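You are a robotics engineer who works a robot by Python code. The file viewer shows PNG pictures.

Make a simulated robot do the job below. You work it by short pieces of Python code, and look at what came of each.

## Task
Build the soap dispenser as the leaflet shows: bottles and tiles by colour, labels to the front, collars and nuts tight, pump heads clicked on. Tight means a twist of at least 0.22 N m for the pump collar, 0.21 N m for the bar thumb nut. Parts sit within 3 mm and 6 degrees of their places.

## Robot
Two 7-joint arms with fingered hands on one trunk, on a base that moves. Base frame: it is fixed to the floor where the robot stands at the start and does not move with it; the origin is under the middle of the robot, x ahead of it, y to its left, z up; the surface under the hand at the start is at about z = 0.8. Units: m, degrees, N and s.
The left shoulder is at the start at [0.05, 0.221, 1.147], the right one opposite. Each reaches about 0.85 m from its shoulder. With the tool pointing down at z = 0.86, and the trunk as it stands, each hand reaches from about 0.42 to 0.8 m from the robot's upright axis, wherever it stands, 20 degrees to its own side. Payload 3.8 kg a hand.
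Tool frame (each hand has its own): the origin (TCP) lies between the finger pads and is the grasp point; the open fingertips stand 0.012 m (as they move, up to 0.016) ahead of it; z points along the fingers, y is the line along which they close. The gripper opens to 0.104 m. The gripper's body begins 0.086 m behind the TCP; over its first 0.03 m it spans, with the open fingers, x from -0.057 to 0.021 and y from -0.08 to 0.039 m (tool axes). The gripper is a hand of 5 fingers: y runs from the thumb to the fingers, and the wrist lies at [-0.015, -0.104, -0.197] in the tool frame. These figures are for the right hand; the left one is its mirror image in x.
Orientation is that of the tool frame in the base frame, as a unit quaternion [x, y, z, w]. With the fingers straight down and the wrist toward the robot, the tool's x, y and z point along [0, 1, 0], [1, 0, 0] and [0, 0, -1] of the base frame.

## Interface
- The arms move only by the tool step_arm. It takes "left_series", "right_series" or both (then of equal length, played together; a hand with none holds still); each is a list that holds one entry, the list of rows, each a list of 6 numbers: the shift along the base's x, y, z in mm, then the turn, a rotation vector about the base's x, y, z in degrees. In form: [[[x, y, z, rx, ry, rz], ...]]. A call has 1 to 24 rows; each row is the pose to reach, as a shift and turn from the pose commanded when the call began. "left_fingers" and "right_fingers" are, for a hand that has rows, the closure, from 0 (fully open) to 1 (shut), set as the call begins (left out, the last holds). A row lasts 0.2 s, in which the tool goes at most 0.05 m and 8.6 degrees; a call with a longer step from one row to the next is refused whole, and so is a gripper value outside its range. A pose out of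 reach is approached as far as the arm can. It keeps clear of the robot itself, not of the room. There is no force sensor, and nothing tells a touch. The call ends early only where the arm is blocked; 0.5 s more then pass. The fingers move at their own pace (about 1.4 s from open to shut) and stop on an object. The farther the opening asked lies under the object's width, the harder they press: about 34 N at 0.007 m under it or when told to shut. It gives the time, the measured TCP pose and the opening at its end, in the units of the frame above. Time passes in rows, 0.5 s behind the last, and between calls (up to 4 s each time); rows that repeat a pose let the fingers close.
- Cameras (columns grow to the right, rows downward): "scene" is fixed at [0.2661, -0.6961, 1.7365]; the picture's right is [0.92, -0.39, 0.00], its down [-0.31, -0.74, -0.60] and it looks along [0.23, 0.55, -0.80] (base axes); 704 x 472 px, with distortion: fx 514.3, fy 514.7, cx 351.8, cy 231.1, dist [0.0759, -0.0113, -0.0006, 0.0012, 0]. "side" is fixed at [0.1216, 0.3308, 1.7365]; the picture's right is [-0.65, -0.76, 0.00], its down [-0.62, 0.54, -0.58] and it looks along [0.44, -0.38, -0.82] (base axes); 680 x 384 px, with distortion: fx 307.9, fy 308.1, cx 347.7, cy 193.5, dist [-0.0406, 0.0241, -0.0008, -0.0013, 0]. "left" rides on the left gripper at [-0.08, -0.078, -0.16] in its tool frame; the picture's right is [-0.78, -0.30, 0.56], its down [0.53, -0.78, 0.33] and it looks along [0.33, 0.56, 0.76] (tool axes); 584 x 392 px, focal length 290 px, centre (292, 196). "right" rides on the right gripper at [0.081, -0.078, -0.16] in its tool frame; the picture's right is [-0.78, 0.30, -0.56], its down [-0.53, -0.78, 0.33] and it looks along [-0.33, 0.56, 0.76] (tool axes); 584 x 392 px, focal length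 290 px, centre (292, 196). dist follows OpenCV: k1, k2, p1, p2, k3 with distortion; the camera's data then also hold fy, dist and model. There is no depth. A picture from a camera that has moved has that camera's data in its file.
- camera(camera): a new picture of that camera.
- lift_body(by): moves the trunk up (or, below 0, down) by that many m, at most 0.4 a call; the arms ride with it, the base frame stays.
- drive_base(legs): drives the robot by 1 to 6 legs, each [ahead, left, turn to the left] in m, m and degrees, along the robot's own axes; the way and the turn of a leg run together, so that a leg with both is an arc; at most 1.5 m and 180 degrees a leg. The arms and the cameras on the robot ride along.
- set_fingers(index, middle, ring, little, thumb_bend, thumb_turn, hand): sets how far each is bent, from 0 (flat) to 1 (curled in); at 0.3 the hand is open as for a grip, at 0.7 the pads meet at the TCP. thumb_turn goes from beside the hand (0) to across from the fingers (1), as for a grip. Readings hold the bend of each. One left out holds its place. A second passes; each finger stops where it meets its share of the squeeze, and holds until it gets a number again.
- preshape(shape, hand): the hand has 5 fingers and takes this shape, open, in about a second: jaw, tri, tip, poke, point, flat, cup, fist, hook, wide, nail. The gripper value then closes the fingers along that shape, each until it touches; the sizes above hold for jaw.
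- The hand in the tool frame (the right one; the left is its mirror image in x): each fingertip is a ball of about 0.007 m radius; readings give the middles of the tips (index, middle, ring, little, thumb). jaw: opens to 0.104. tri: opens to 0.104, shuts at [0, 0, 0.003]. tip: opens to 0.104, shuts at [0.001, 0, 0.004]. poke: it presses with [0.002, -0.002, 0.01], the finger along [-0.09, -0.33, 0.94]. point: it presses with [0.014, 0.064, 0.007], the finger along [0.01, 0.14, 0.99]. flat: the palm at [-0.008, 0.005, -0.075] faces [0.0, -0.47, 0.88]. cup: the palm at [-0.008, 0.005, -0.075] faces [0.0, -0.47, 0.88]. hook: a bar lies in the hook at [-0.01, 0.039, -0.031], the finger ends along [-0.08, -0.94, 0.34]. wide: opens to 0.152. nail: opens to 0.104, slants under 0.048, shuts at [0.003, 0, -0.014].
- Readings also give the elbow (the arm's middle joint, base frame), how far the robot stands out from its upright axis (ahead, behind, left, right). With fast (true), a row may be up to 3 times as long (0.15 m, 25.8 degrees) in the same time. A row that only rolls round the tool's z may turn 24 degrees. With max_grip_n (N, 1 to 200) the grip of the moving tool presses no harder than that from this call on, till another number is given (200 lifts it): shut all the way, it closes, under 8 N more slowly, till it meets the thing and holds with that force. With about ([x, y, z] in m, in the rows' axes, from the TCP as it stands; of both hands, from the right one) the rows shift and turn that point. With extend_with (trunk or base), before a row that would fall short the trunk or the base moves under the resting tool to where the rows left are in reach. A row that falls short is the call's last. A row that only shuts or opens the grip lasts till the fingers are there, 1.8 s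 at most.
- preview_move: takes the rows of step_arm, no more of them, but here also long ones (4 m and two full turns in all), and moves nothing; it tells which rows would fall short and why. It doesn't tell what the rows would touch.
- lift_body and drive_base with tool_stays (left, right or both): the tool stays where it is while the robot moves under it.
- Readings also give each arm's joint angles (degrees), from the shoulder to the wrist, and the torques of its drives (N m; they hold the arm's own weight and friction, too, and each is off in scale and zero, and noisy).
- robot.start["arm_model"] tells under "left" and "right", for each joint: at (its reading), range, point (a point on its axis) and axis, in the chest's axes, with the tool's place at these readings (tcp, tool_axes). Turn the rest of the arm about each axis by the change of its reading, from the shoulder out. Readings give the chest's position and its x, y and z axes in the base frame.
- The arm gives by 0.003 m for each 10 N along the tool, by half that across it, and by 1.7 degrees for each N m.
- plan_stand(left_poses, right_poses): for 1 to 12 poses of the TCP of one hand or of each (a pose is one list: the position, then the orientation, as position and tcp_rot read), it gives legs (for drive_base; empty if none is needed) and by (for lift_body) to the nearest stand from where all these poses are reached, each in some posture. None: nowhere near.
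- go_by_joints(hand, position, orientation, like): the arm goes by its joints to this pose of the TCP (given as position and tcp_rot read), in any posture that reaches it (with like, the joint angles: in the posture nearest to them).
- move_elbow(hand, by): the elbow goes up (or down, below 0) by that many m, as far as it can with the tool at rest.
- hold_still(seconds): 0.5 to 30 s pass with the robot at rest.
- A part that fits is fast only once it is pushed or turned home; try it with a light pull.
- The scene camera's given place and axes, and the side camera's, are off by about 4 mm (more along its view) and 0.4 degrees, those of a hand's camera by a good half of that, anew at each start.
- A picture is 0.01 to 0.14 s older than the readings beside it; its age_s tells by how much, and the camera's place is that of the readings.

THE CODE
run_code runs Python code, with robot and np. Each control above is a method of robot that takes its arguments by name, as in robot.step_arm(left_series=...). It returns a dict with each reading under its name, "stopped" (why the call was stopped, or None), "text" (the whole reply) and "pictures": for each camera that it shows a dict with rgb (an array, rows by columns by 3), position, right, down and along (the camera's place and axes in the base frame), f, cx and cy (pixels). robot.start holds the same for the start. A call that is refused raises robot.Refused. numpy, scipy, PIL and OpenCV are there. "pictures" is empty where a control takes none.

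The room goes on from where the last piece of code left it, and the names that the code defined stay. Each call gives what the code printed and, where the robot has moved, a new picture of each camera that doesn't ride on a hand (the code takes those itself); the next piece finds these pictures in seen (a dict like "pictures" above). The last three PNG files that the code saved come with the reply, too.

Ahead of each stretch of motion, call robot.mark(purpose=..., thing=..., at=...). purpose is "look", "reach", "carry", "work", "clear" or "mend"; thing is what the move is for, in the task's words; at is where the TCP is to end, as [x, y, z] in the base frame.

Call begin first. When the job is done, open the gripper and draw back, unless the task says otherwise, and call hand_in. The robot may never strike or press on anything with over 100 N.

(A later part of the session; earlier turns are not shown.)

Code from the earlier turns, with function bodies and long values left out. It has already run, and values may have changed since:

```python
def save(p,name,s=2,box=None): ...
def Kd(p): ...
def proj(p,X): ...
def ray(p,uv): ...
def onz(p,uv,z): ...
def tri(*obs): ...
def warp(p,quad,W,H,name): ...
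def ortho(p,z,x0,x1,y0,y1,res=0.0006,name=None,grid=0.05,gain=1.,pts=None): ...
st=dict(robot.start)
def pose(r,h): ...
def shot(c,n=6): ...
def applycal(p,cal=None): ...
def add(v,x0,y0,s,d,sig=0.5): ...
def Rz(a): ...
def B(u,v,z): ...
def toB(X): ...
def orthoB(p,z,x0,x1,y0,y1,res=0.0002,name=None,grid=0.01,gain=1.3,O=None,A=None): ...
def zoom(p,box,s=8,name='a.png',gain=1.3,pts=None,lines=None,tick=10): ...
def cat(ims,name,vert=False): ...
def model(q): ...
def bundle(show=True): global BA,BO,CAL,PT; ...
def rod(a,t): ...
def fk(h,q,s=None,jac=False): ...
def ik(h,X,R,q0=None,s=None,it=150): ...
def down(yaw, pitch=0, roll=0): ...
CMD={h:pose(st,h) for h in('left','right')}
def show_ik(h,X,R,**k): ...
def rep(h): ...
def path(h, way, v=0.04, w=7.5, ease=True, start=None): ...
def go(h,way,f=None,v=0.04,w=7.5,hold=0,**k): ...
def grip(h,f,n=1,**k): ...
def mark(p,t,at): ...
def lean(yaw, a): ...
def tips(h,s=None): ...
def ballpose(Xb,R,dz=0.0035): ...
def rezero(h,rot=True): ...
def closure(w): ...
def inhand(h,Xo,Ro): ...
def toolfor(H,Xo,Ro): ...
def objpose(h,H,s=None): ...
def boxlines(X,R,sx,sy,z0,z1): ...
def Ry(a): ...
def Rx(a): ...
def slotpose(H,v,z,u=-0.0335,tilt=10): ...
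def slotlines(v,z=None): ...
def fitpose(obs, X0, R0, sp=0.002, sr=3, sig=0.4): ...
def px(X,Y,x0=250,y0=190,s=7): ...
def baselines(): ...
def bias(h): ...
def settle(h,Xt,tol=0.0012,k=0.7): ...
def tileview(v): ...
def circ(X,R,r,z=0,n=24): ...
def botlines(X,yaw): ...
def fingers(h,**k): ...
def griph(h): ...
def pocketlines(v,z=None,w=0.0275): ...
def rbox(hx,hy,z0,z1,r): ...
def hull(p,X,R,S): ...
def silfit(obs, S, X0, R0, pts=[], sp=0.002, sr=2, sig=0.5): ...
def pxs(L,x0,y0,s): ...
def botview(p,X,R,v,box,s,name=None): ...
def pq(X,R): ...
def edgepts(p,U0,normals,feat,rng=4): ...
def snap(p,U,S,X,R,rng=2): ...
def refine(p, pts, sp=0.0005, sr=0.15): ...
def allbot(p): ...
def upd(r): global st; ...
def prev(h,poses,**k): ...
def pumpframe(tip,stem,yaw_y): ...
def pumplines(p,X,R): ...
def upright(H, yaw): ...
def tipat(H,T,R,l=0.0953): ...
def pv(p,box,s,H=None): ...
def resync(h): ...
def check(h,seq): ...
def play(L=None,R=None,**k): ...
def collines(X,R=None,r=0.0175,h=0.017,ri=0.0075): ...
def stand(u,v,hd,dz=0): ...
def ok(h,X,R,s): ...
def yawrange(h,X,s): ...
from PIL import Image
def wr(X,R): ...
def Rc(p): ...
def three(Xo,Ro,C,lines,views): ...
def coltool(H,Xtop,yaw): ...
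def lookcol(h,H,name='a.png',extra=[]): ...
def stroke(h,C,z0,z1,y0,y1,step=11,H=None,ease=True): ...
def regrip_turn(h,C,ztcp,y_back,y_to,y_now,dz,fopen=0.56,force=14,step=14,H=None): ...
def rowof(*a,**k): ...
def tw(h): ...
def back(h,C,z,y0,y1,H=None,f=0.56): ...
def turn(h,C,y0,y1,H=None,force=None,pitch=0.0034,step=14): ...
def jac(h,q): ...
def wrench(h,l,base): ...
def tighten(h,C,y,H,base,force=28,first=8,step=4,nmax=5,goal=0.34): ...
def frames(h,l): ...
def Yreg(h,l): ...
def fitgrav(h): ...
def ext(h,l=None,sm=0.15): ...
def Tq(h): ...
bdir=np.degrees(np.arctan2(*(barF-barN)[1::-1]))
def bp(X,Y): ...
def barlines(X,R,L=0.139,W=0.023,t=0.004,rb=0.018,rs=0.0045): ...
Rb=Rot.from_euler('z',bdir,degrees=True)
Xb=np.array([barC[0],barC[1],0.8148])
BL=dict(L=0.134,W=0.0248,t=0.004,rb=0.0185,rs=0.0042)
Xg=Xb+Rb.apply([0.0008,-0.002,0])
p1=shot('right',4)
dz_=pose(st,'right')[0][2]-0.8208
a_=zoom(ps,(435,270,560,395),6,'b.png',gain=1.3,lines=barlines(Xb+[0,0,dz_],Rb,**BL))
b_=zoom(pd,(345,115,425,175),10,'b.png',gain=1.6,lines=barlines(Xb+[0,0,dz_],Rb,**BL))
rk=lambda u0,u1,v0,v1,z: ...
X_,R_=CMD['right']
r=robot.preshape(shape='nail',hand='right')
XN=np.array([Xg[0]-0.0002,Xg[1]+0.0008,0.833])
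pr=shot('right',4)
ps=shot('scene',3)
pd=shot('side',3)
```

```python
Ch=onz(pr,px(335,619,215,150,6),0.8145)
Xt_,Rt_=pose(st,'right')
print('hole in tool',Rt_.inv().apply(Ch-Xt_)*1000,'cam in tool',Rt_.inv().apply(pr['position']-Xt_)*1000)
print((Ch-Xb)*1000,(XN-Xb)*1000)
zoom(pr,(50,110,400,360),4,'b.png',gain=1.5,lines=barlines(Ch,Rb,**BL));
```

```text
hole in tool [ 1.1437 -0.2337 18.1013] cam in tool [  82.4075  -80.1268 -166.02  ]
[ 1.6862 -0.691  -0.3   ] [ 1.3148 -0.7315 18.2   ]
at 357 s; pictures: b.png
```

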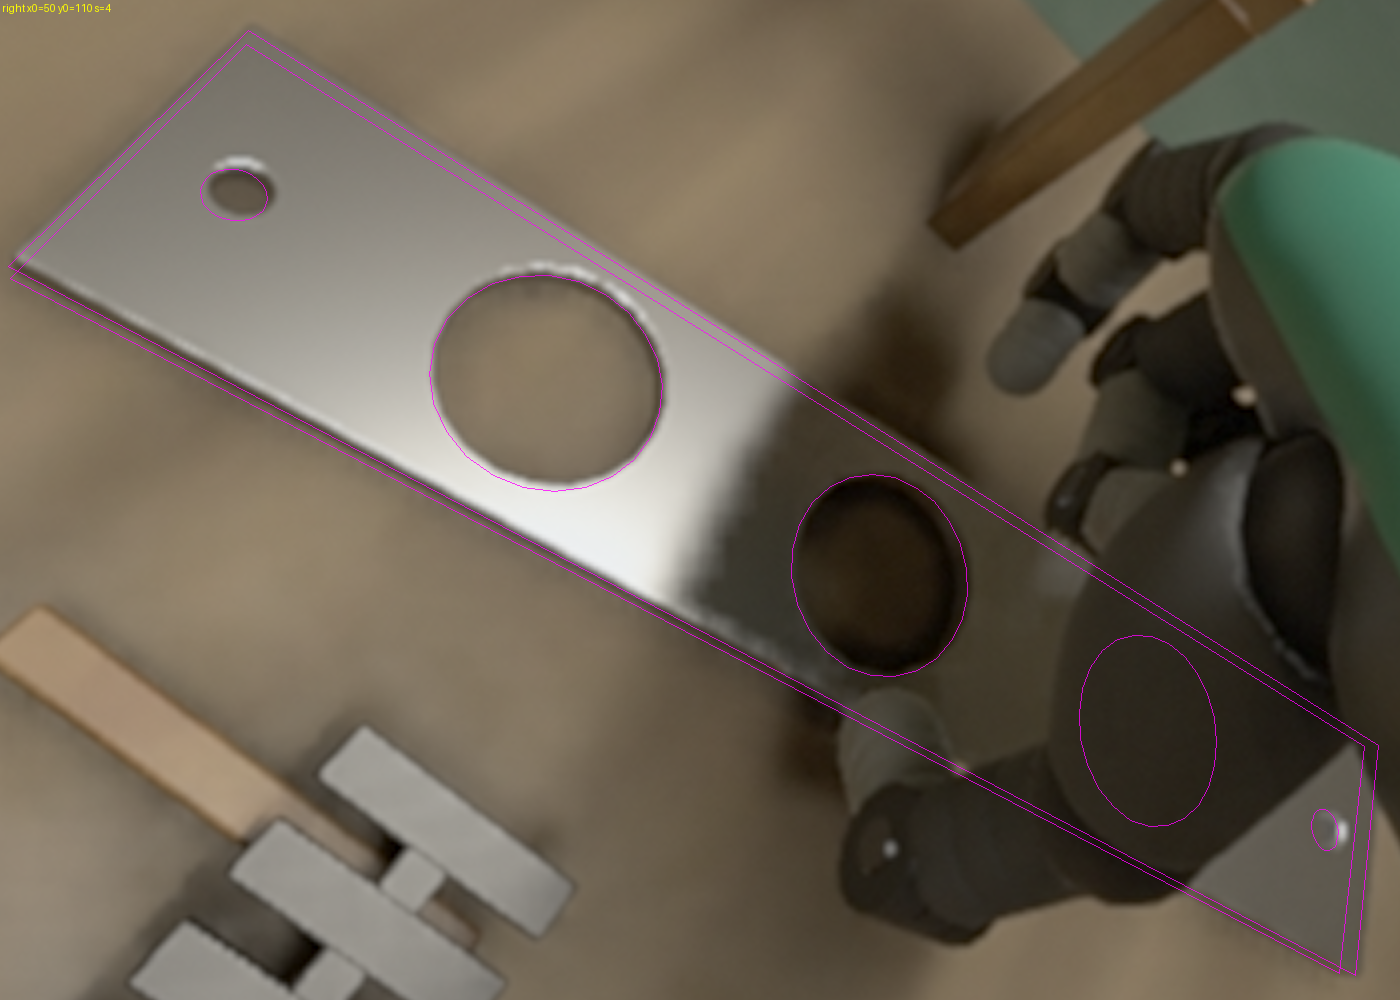

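```python
X_,R_=CMD['right']
XN=np.array([X_[0]+0.0005,X_[1]+0.0002,0.8100])
go('right',[(XN+[0,0,0.004],R_),(XN,R_)],v=0.008)
print(ext('right')[0], st['right_fingertips'])
pr=shot('right',4)
zoom(pr,(215,170,360,320),7,'a.png',gain=2.5);
```

```text
right t 358.4 B [ 107.8 -281.6  811.7] err [-0.1 -0.2  1.7] [ 0.1 -0.1 -0.3] open 0.0584 q [107.3, 44.4, -124.0, 83.2, 66.0, -80.9, 123.4] tq [10.26, 0.43, 6.84, -0.53, -0.17, -0.16, 0.15]
[-1.32 -0.27 -0.86  0.13 -0.06  0.1 ] [[-0.0006, 0.0357, -0.0064], [-0.0084, -0.0043, -0.0468], [-0.0249, -0.0071, -0.0553], [-0.0373, -0.0082, -0.0629], [0.0001, -0.0363, -0.0069]]
at 358 s; pictures: scene, side, a.png
```

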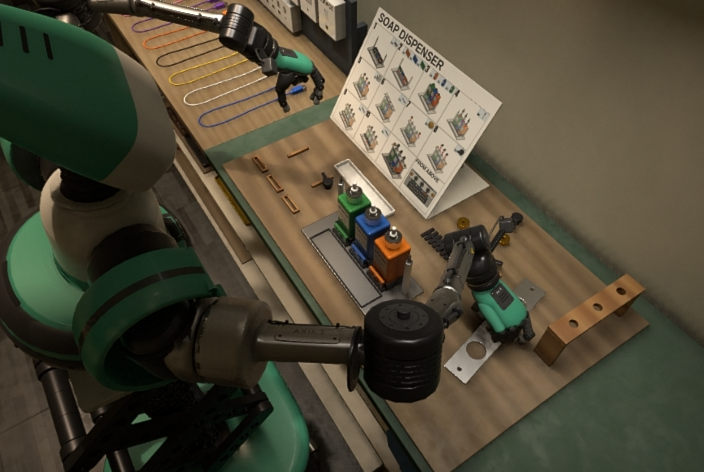

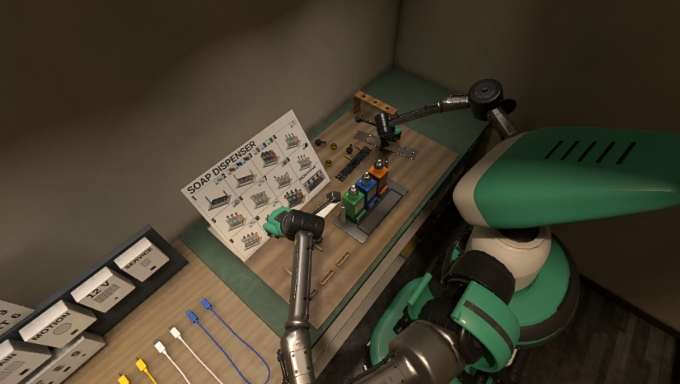

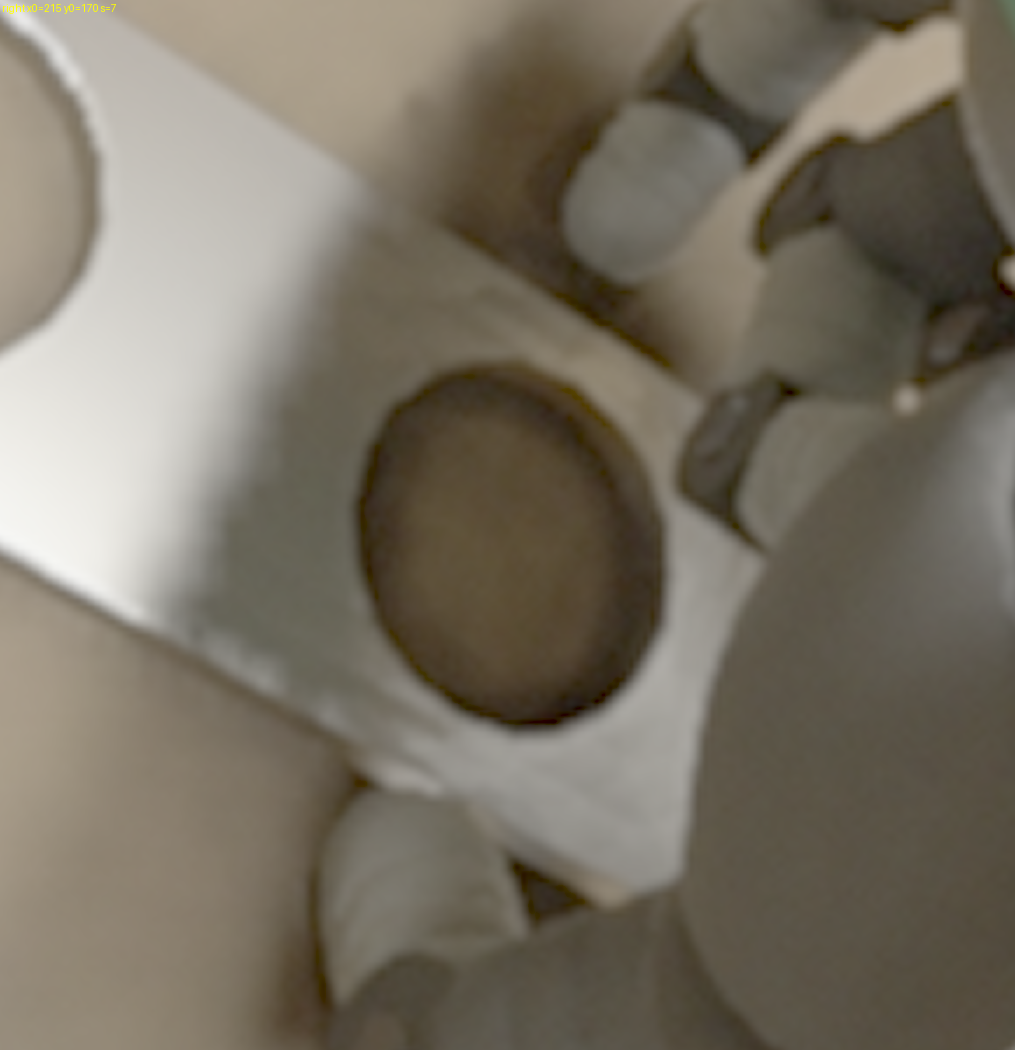

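```python
X_,R_=CMD['right']
play(R=[(X_+[0,0,-0.003],R_),(X_+[0,0,-0.0048],R_)],rf=0.50,max_grip_n=6)
print(ext('right')[0], st['right_fingertips'])
p1=shot('right',3)
zoom(p1,(215,170,360,320),7,'a.png',gain=2.5);
```

```text
right t 359.3 B [ 107.8 -278.9  809.1] err [-0.6  2.4  3.9] [ 0.3 -0.3 -0.2] open 0.0557 q [106.9, 44.1, -123.8, 83.0, 65.9, -80.7, 123.7] tq [8.1, 0.83, 5.26, -1.01, -0.08, 0.13, 0.12]
[ 0.97 -1.47 -7.21  0.09 -0.    0.11] [[0.0006, 0.0303, -0.0081], [-0.0089, -0.0044, -0.0523], [-0.025, -0.0074, -0.0606], [-0.0367, -0.0081, -0.0658], [0.0002, -0.0324, -0.0087]]
at 359 s; pictures: scene, side, a.png
```

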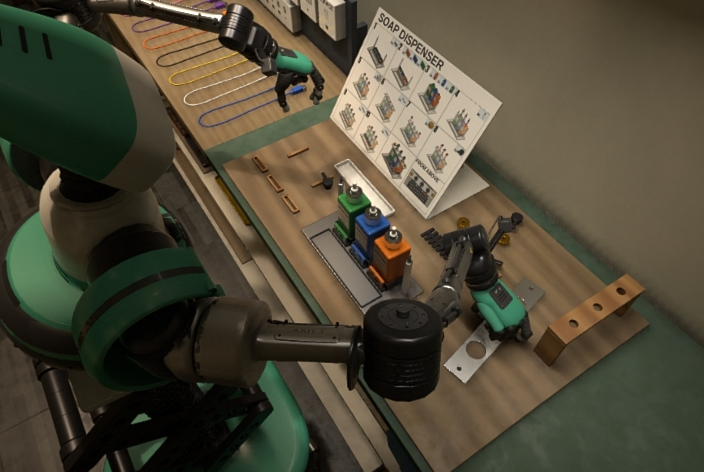

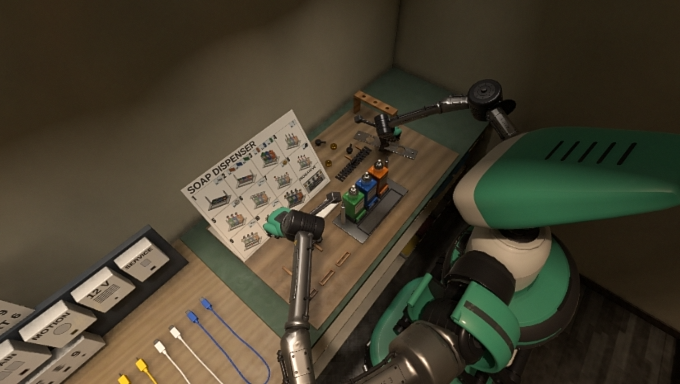

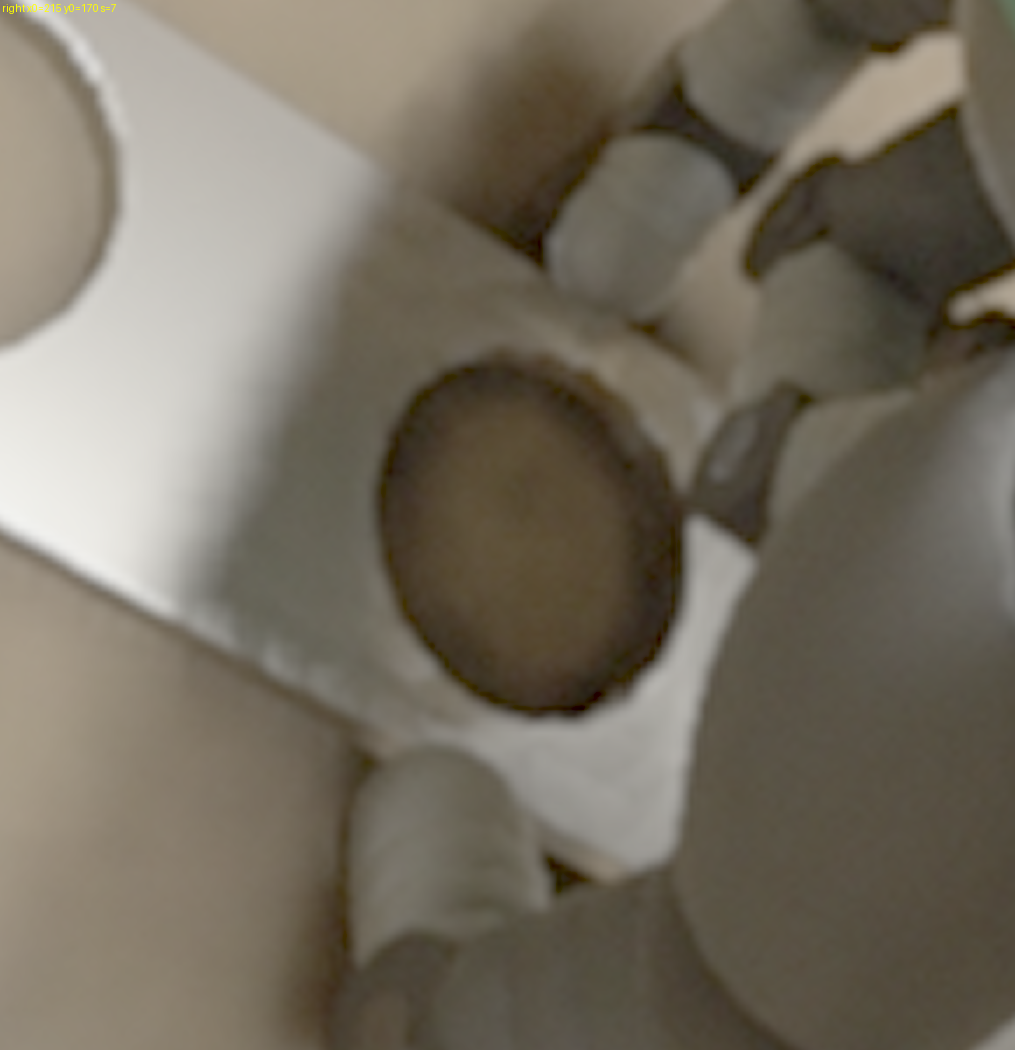

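```python
X_,R_=CMD['right']
play(R=[(X_,R_)]*5,rf=1.0,max_grip_n=7)
print(ext('right')[0], st['right_fingertips'])
p1=shot('right',3); z1=pose(st,'right')[0][2]
mark('carry','bar onto the posts',B(0,0,0.93))
play(R=[(X_+[0,0,0.008],R_),(X_+[0,0,0.016],R_),(X_+[0,0,0.019],R_)])
print(ext('right')[0], st['right_fingertips'])
pr=shot('right',4); ps=shot('scene',4); pd=shot('side',4)
cat([zoom(p_,(215,170,345,310),6,'a.png',gain=2.5) for p_ in (p1,pr)],'a.png')
dz_=pose(st,'right')[0][2]-z1
a_=zoom(ps,(435,270,560,395),6,'b.png',gain=1.3,lines=barlines(Xb+[0,0,dz_],Rb,**BL))
b_=zoom(pd,(345,115,425,175),10,'b.png',gain=1.6,lines=barlines(Xb+[0,0,dz_],Rb,**BL))
cat([a_,b_],'b.png')
```

```text
right t 360.5 B [ 108.1 -279.2  806.6] err [-0.2  2.2  1.4] [ 0.  -0.2 -0.2] open 0.0528 q [106.7, 44.0, -124.0, 82.9, 65.8, -80.6, 123.9] tq [9.99, 0.21, 6.47, -1.63, -0.26, -0.41, 0.18]
[-0.38 -1.24 -1.51  0.05  0.07 -0.03] [[0.0009, 0.03, -0.0108], [-0.0085, -0.0042, -0.0547], [-0.0251, -0.005, -0.062], [-0.0363, -0.0063, -0.0675], [0.001, -0.0311, -0.0109]]
right t 361.6 B [ 109.  -280.5  824.4] err [0.9 1.1 0.2] [ 0.  -0.1 -0.2] open 0.0413 q [108.4, 45.0, -123.1, 84.1, 66.2, -82.4, 122.7] tq [10.92, -0.58, 7.87, -1.64, -0.34, -0.33, 0.18]
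[-0.4  -0.04  1.1   0.07  0.12 -0.04] [[0.0015, 0.028, -0.0126], [-0.0092, -0.0038, -0.0476], [-0.0246, -0.0067, -0.0558], [-0.0359, -0.0081, -0.0615], [0.0015, -0.0291, -0.0139]]
at 362 s; pictures: scene, side, a.png, b.png
```

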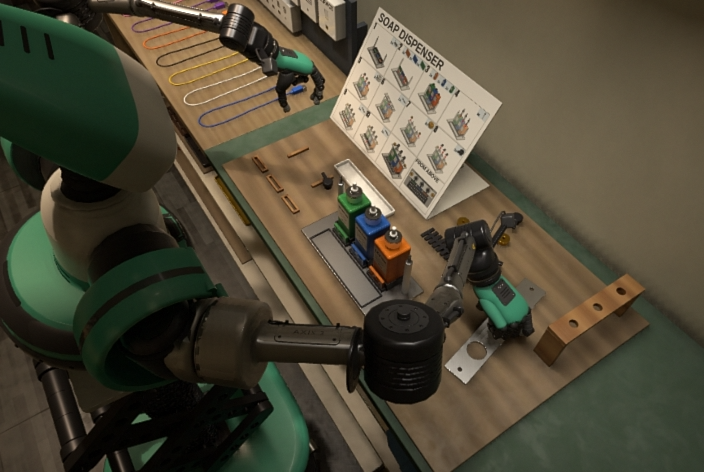

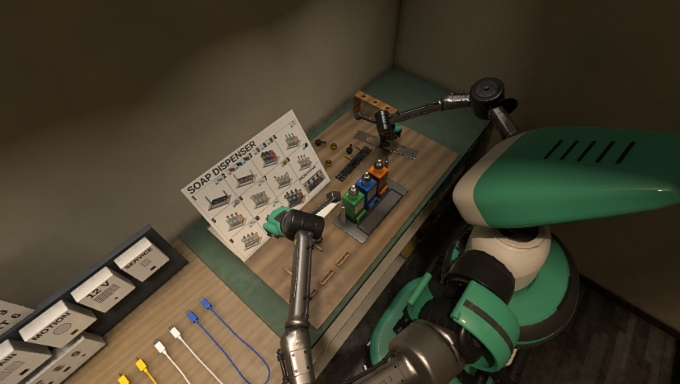

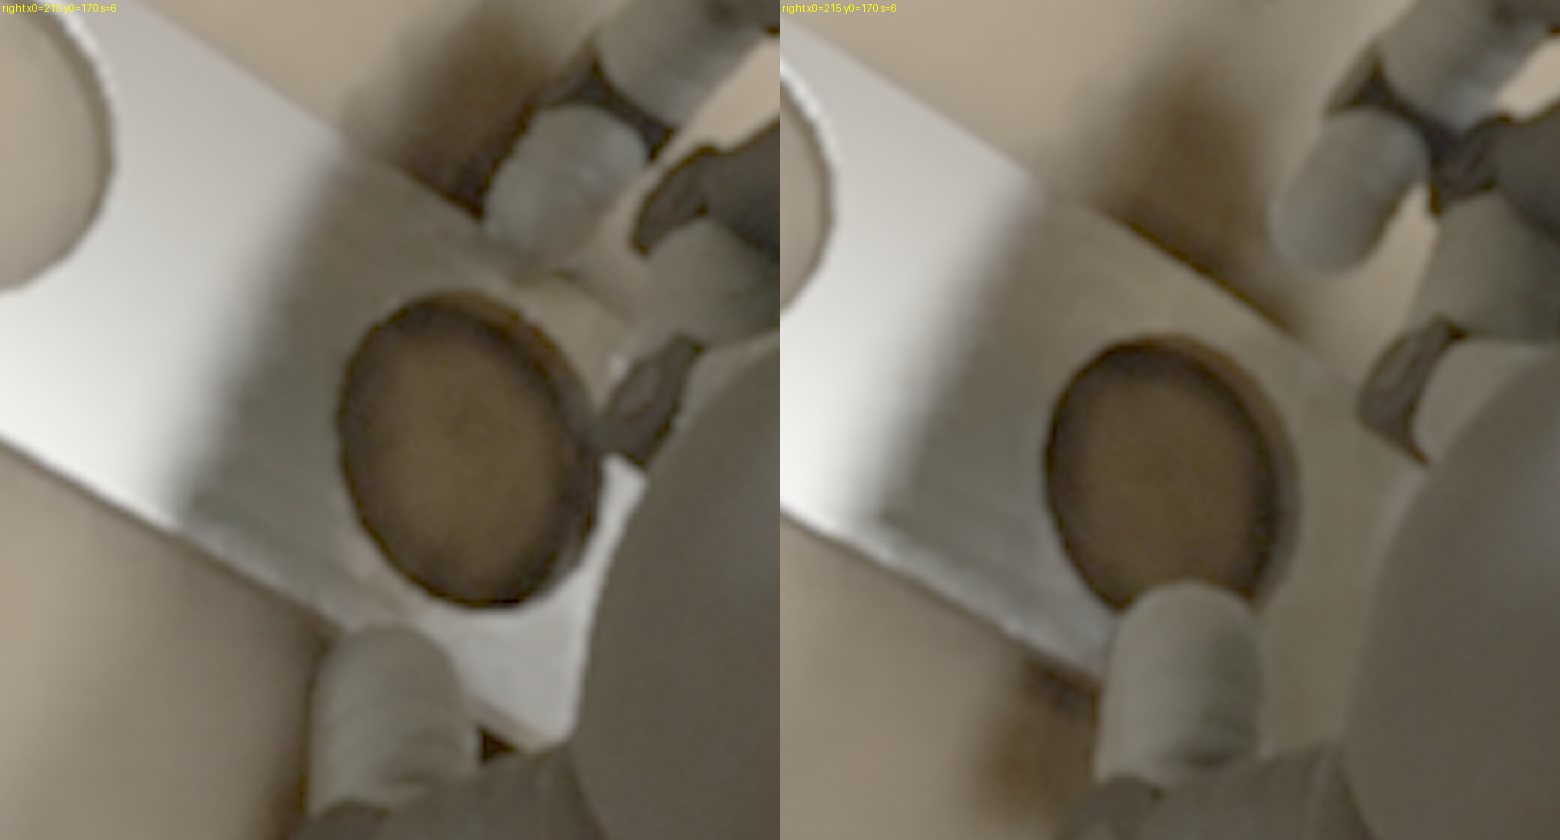

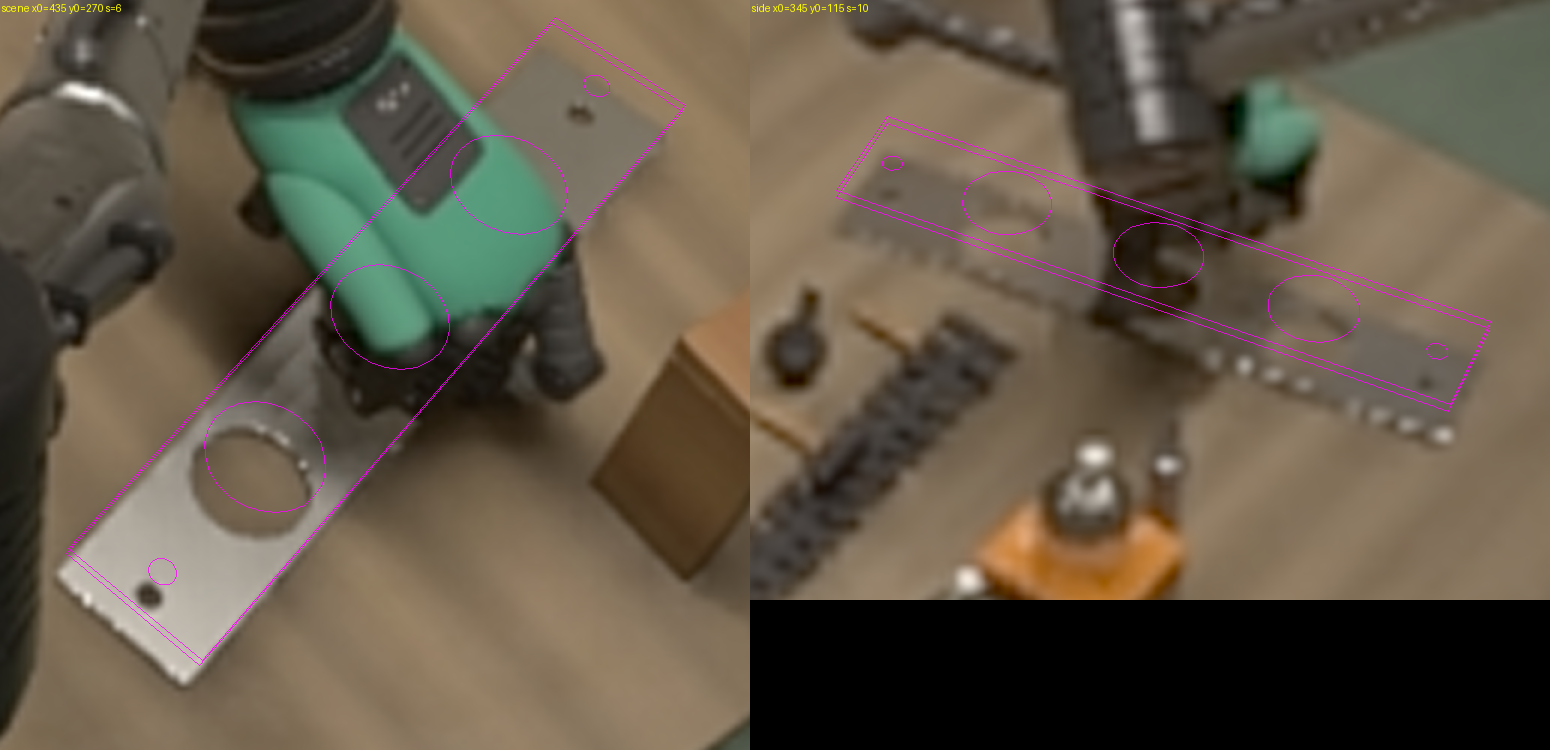

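```python
X_,R_=CMD['right']
Ch=onz(pr,px(1172-780,480,215,170,6),0.8145); print((Ch-Xb)*1000)
Cb=Xb+np.array([0.0005,-0.0003,0])
XW=Cb+Rb.apply([0.03375,0,0]); RW=down(bdir)
mark('mend','nail pinch on the web of the bar',[XW[0],XW[1],0.804])
way=[(X_+[0,0.002,0.03],down(bdir-85)),(np.array([XW[0]-0.015,XW[1]+0.0,0.862]),down(bdir-45)),(np.array([XW[0],XW[1],0.845]),down(bdir-4)),(np.array([XW[0],XW[1],0.826]),RW)]
go('right',way,f=0.61,w=8.4,v=0.02)
print(st['right_fingertips'])
pr=shot('right',5); ps=shot('scene',3)
zoom(pr,(120,110,400,392),4,'a.png',gain=2.0,lines=barlines(Cb,Rb,**BL));
```

```text
[ 2.1771 -1.3611 -0.3   ]
right t 365.3 B [ 139.5 -273.6  824.4] err [-0.1 -0.  -1.6] [0.  0.  0.1] open 0.0406 q [108.1, 62.2, -121.6, 84.7, 87.9, -30.8, 13.8] tq [10.1, -0.15, 9.64, -0.16, -0.03, 1.15, 0.27]
[[0.0013, 0.0282, -0.0141], [-0.0097, -0.0034, -0.0462], [-0.0246, -0.0067, -0.0558], [-0.0359, -0.0081, -0.0615], [0.0011, -0.0275, -0.0151]]
at 365 s; pictures: scene, side, a.png
```

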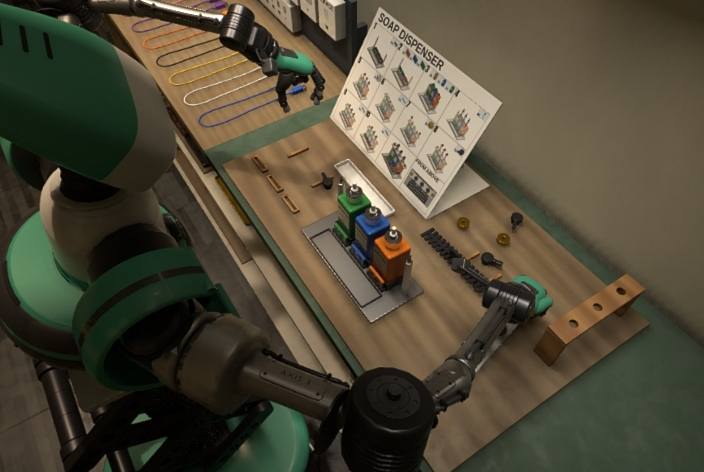

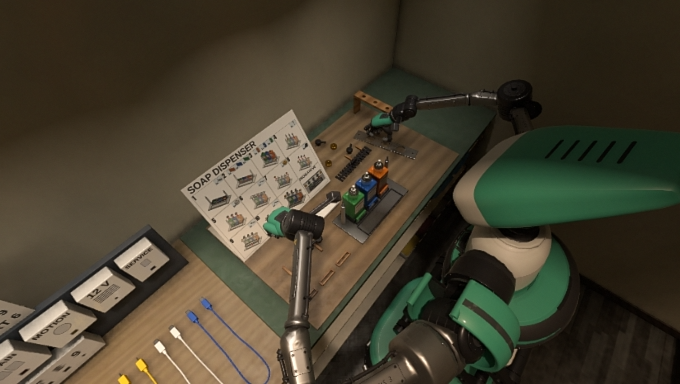

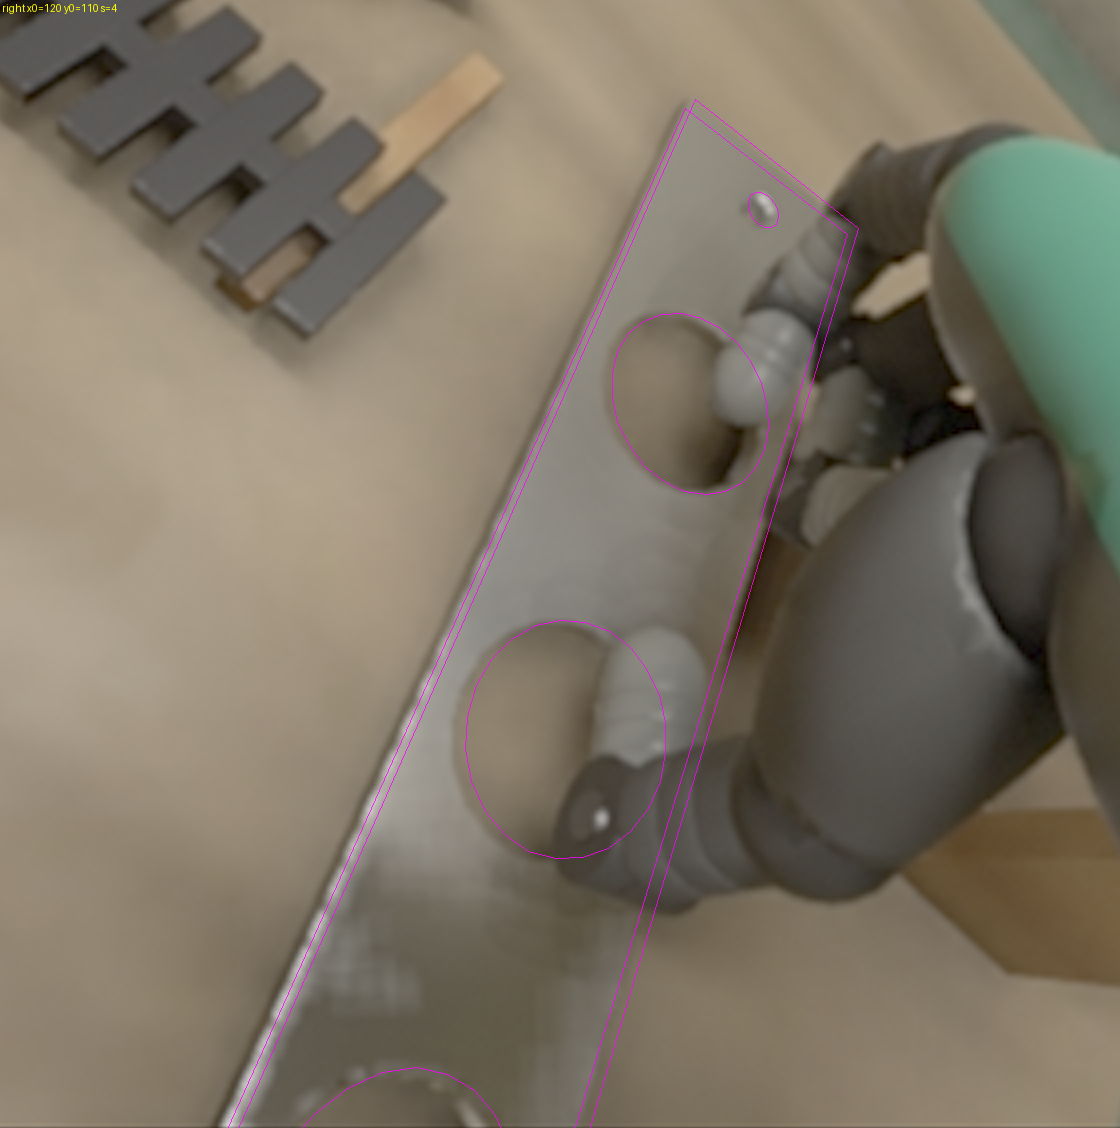

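```python
X_,R_=CMD['right']
XN=np.array([X_[0],X_[1],0.8012])
go('right',[(XN+[0,0,0.004],R_),(XN,R_)],v=0.008)
print(ext('right')[0], st['right_fingertips'])
p0=shot('right',3)
if ext('right')[0][2]>-8:
    play(R=[(XN,R_)]*6,rf=1.0,max_grip_n=8)
    print(ext('right')[0], st['right_fingertips'])
p1=shot('right',3)
cat([zoom(p_,(230,180,345,330),6,'a.png',gain=2.2) for p_ in (p0,p1)],'a.png')
```

```text
right t 366.5 B [ 138.9 -274.4  803.1] err [-0.6 -0.9  1.9] [ 0.1 -0.1 -0. ] open 0.0406 q [104.9, 60.8, -121.5, 82.8, 87.1, -27.9, 14.4] tq [8.91, -0.45, 8.72, -0.83, 0.08, 0.97, 0.13]
[ 0.35  0.04 -1.33  0.09  0.08  0.16] [[0.0011, 0.0273, -0.0137], [-0.0097, -0.0034, -0.0462], [-0.0246, -0.0067, -0.0558], [-0.0359, -0.0081, -0.0615], [0.0011, -0.0275, -0.0151]]
right t 368.5 B [ 138.3 -274.5  802.8] err [-1.1 -1.1  1.6] [ 0.1 -0.1 -0. ] open 0.0256 q [104.8, 60.9, -121.6, 82.9, 87.1, -27.8, 14.5] tq [9.29, 0.14, 8.6, -0.7, 0.01, 0.98, 0.17]
[-0.39 -0.48 -0.39  0.06 -0.02  0.06] [[0.002, 0.0203, -0.014], [-0.0078, -0.0023, -0.0555], [-0.0247, -0.0057, -0.064], [-0.0373, -0.0071, -0.069], [0.0026, -0.0216, -0.0141]]
at 369 s; pictures: scene, side, a.png
```

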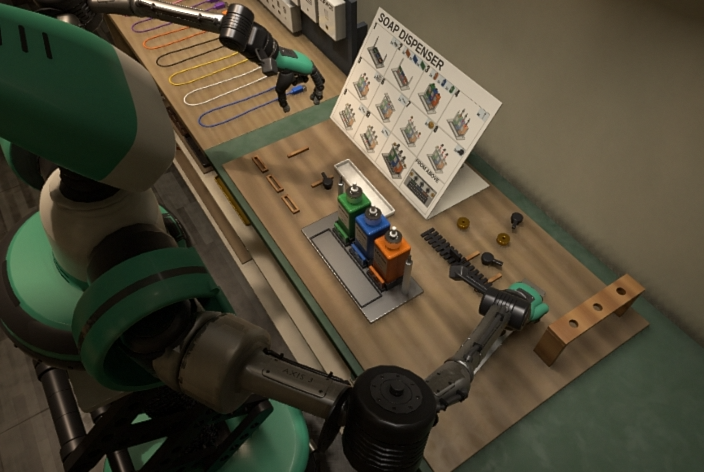

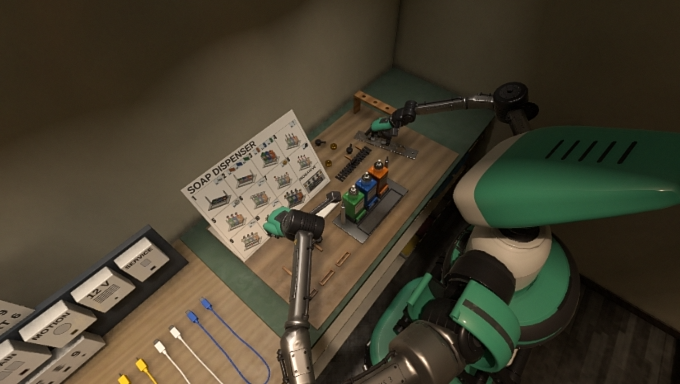

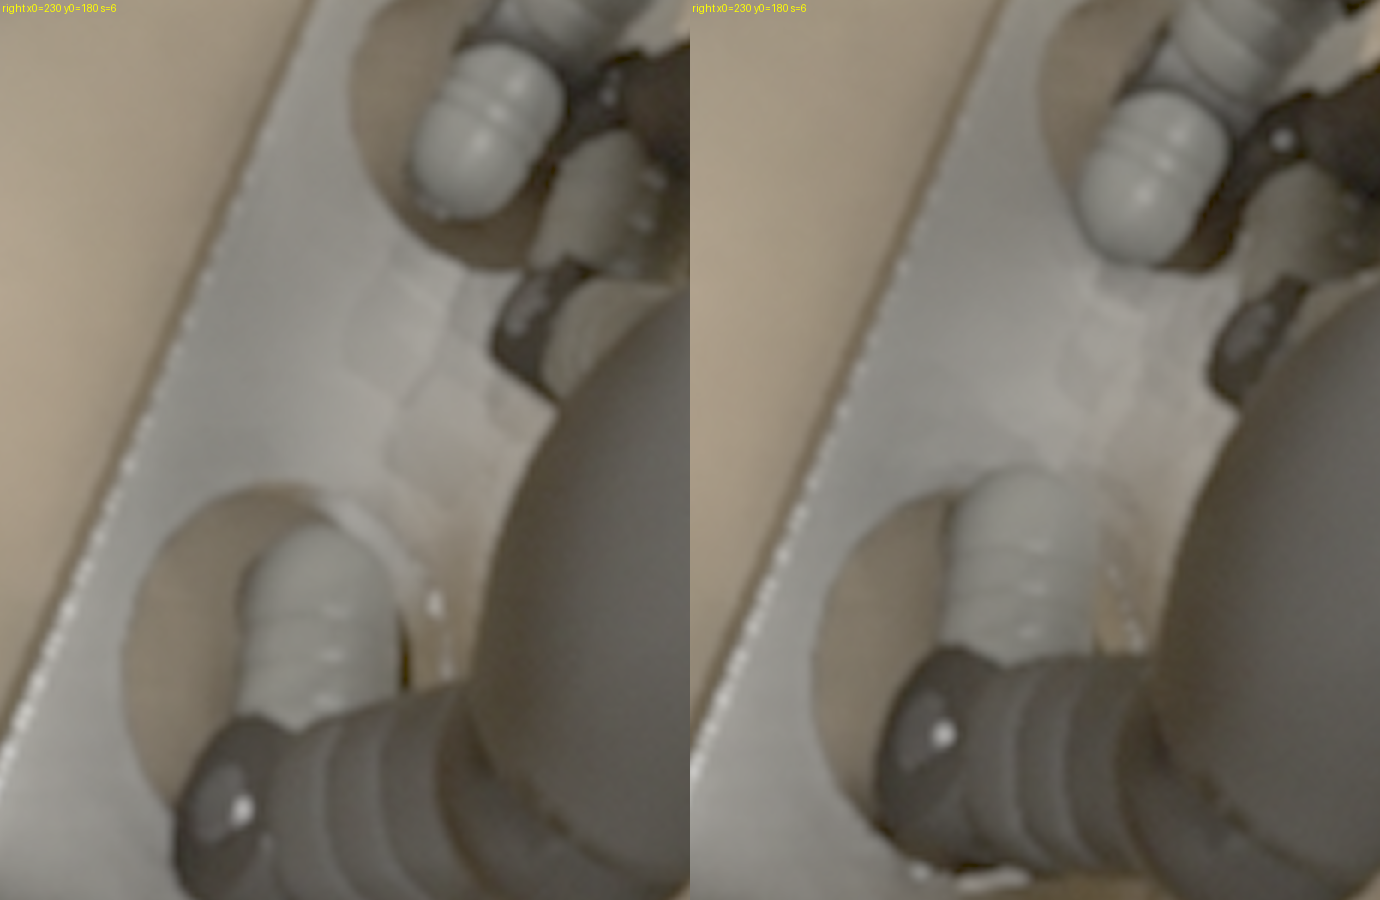

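```python
X_,R_=CMD['right']; z1=pose(st,'right')[0][2]
mark('carry','bar',B(0.2,-0.37,0.90))
play(R=[(X_+[0,0,0.006],R_),(X_+[0,0,0.013],R_),(X_+[0,0,0.017],R_)])
print(ext('right')[0], st['right_fingertips'])
pr=shot('right',4); ps=shot('scene',4); pd=shot('side',4)
dz_=pose(st,'right')[0][2]-z1
zoom(pr,(120,110,400,392),4,'a.png',gain=2.0,lines=barlines(Cb+[0,0,dz_],Rb,**BL))
zoom(pd,(345,105,425,175),12,'b.png',gain=1.6,lines=barlines(Cb+[0,0,dz_],Rb,**BL));
```

```text
right t 369.5 B [ 137.2 -273.4  819.2] err [-2.4 -0.2  1. ] [ 0.  -0.2 -0. ] open 0.025 q [106.6, 62.2, -120.7, 84.6, 86.7, -30.2, 14.6] tq [10.75, 0.07, 10.46, -0.4, 0.02, 1.13, 0.28]
[-2.1  -0.6   4.36 -0.05 -0.07 -0.09] [[0.002, 0.0192, -0.0126], [-0.0078, -0.0015, -0.0585], [-0.026, -0.0043, -0.066], [-0.0369, -0.0054, -0.0704], [0.0016, -0.0214, -0.0146]]
at 369 s; pictures: scene, side, a.png, b.png
```

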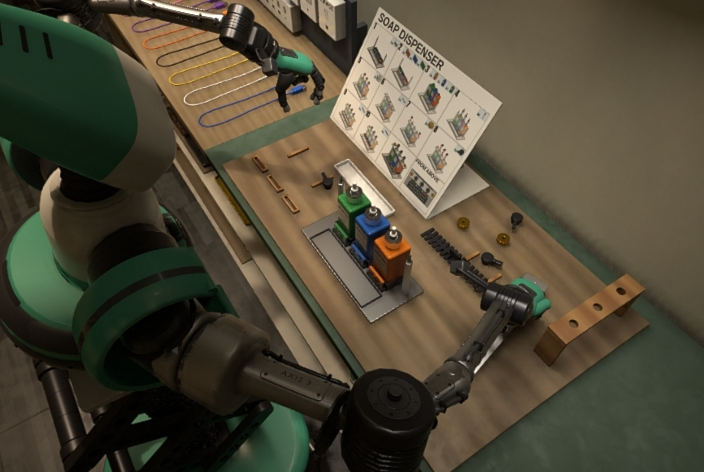

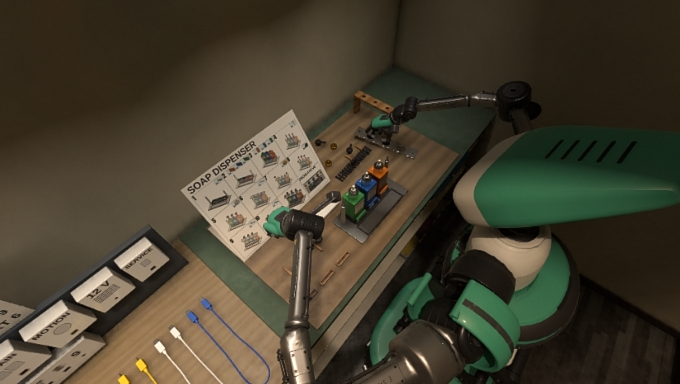

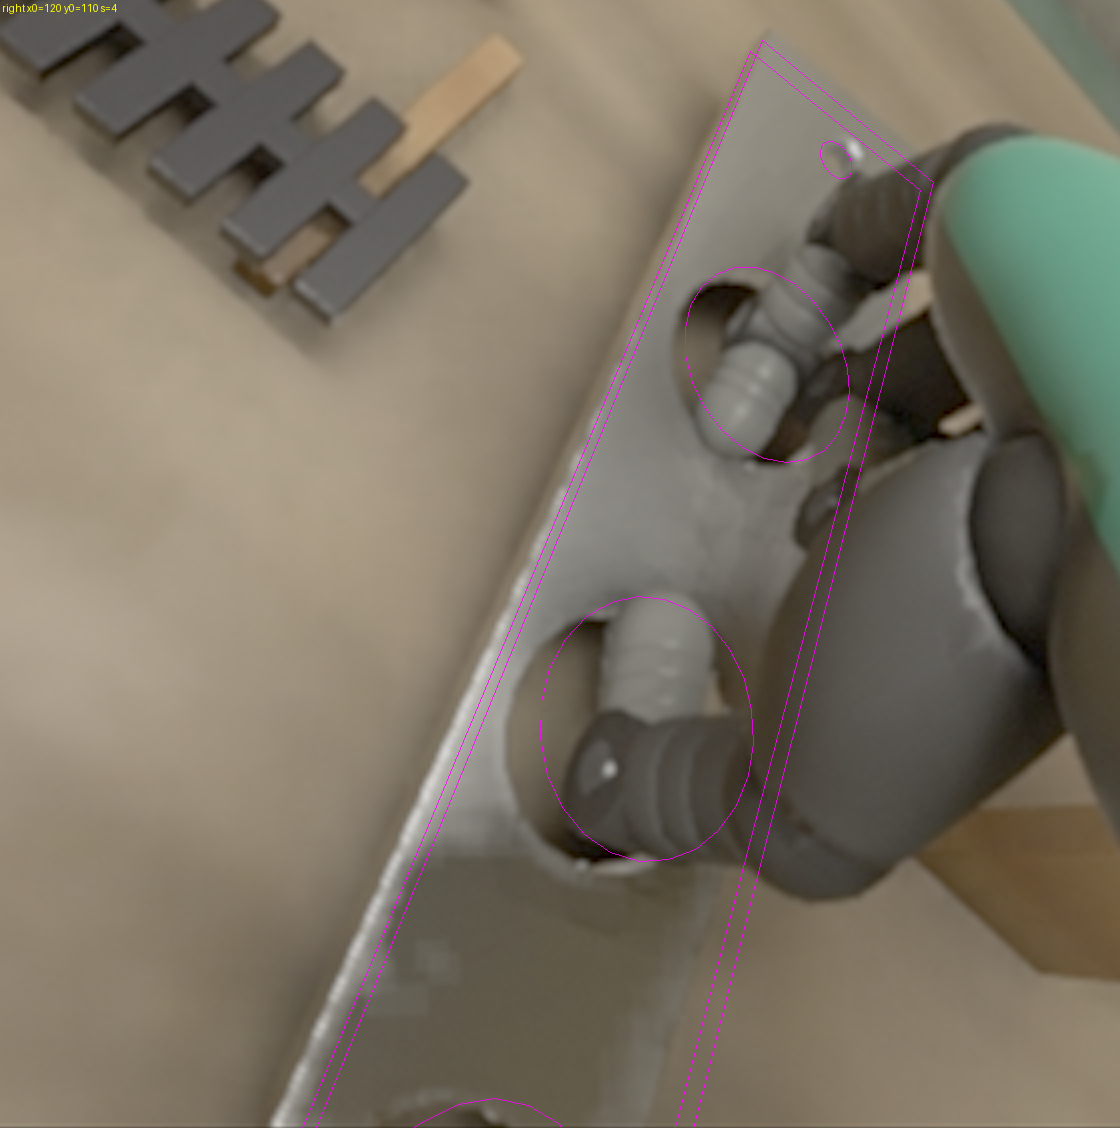

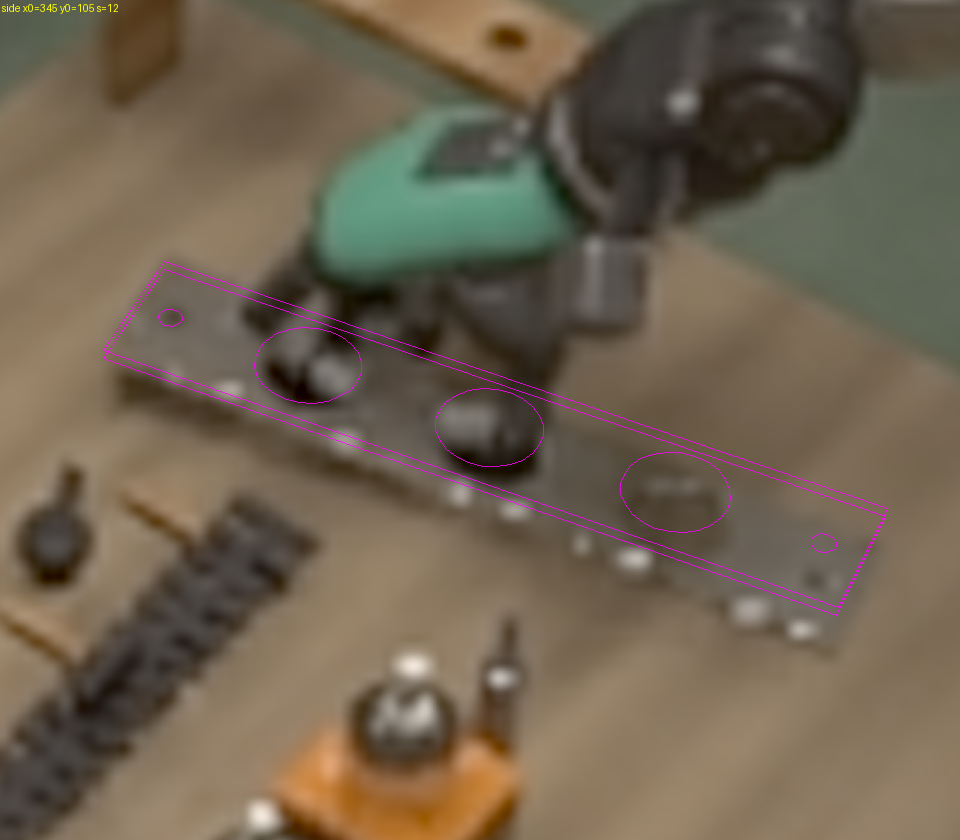

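```python
zoom(pr,(225,175,335,345),6,'a.png',gain=2.2)
zoom(pr,(280,105,370,175),10,'b.png',gain=2.2)
Image.fromarray(np.clip(pr['rgb']*1.5,0,255).astype(np.uint8)).resize((1460,980),Image.LANCZOS).save('c.png')
```

```text
at 369 s; pictures: a.png, b.png, c.png
```

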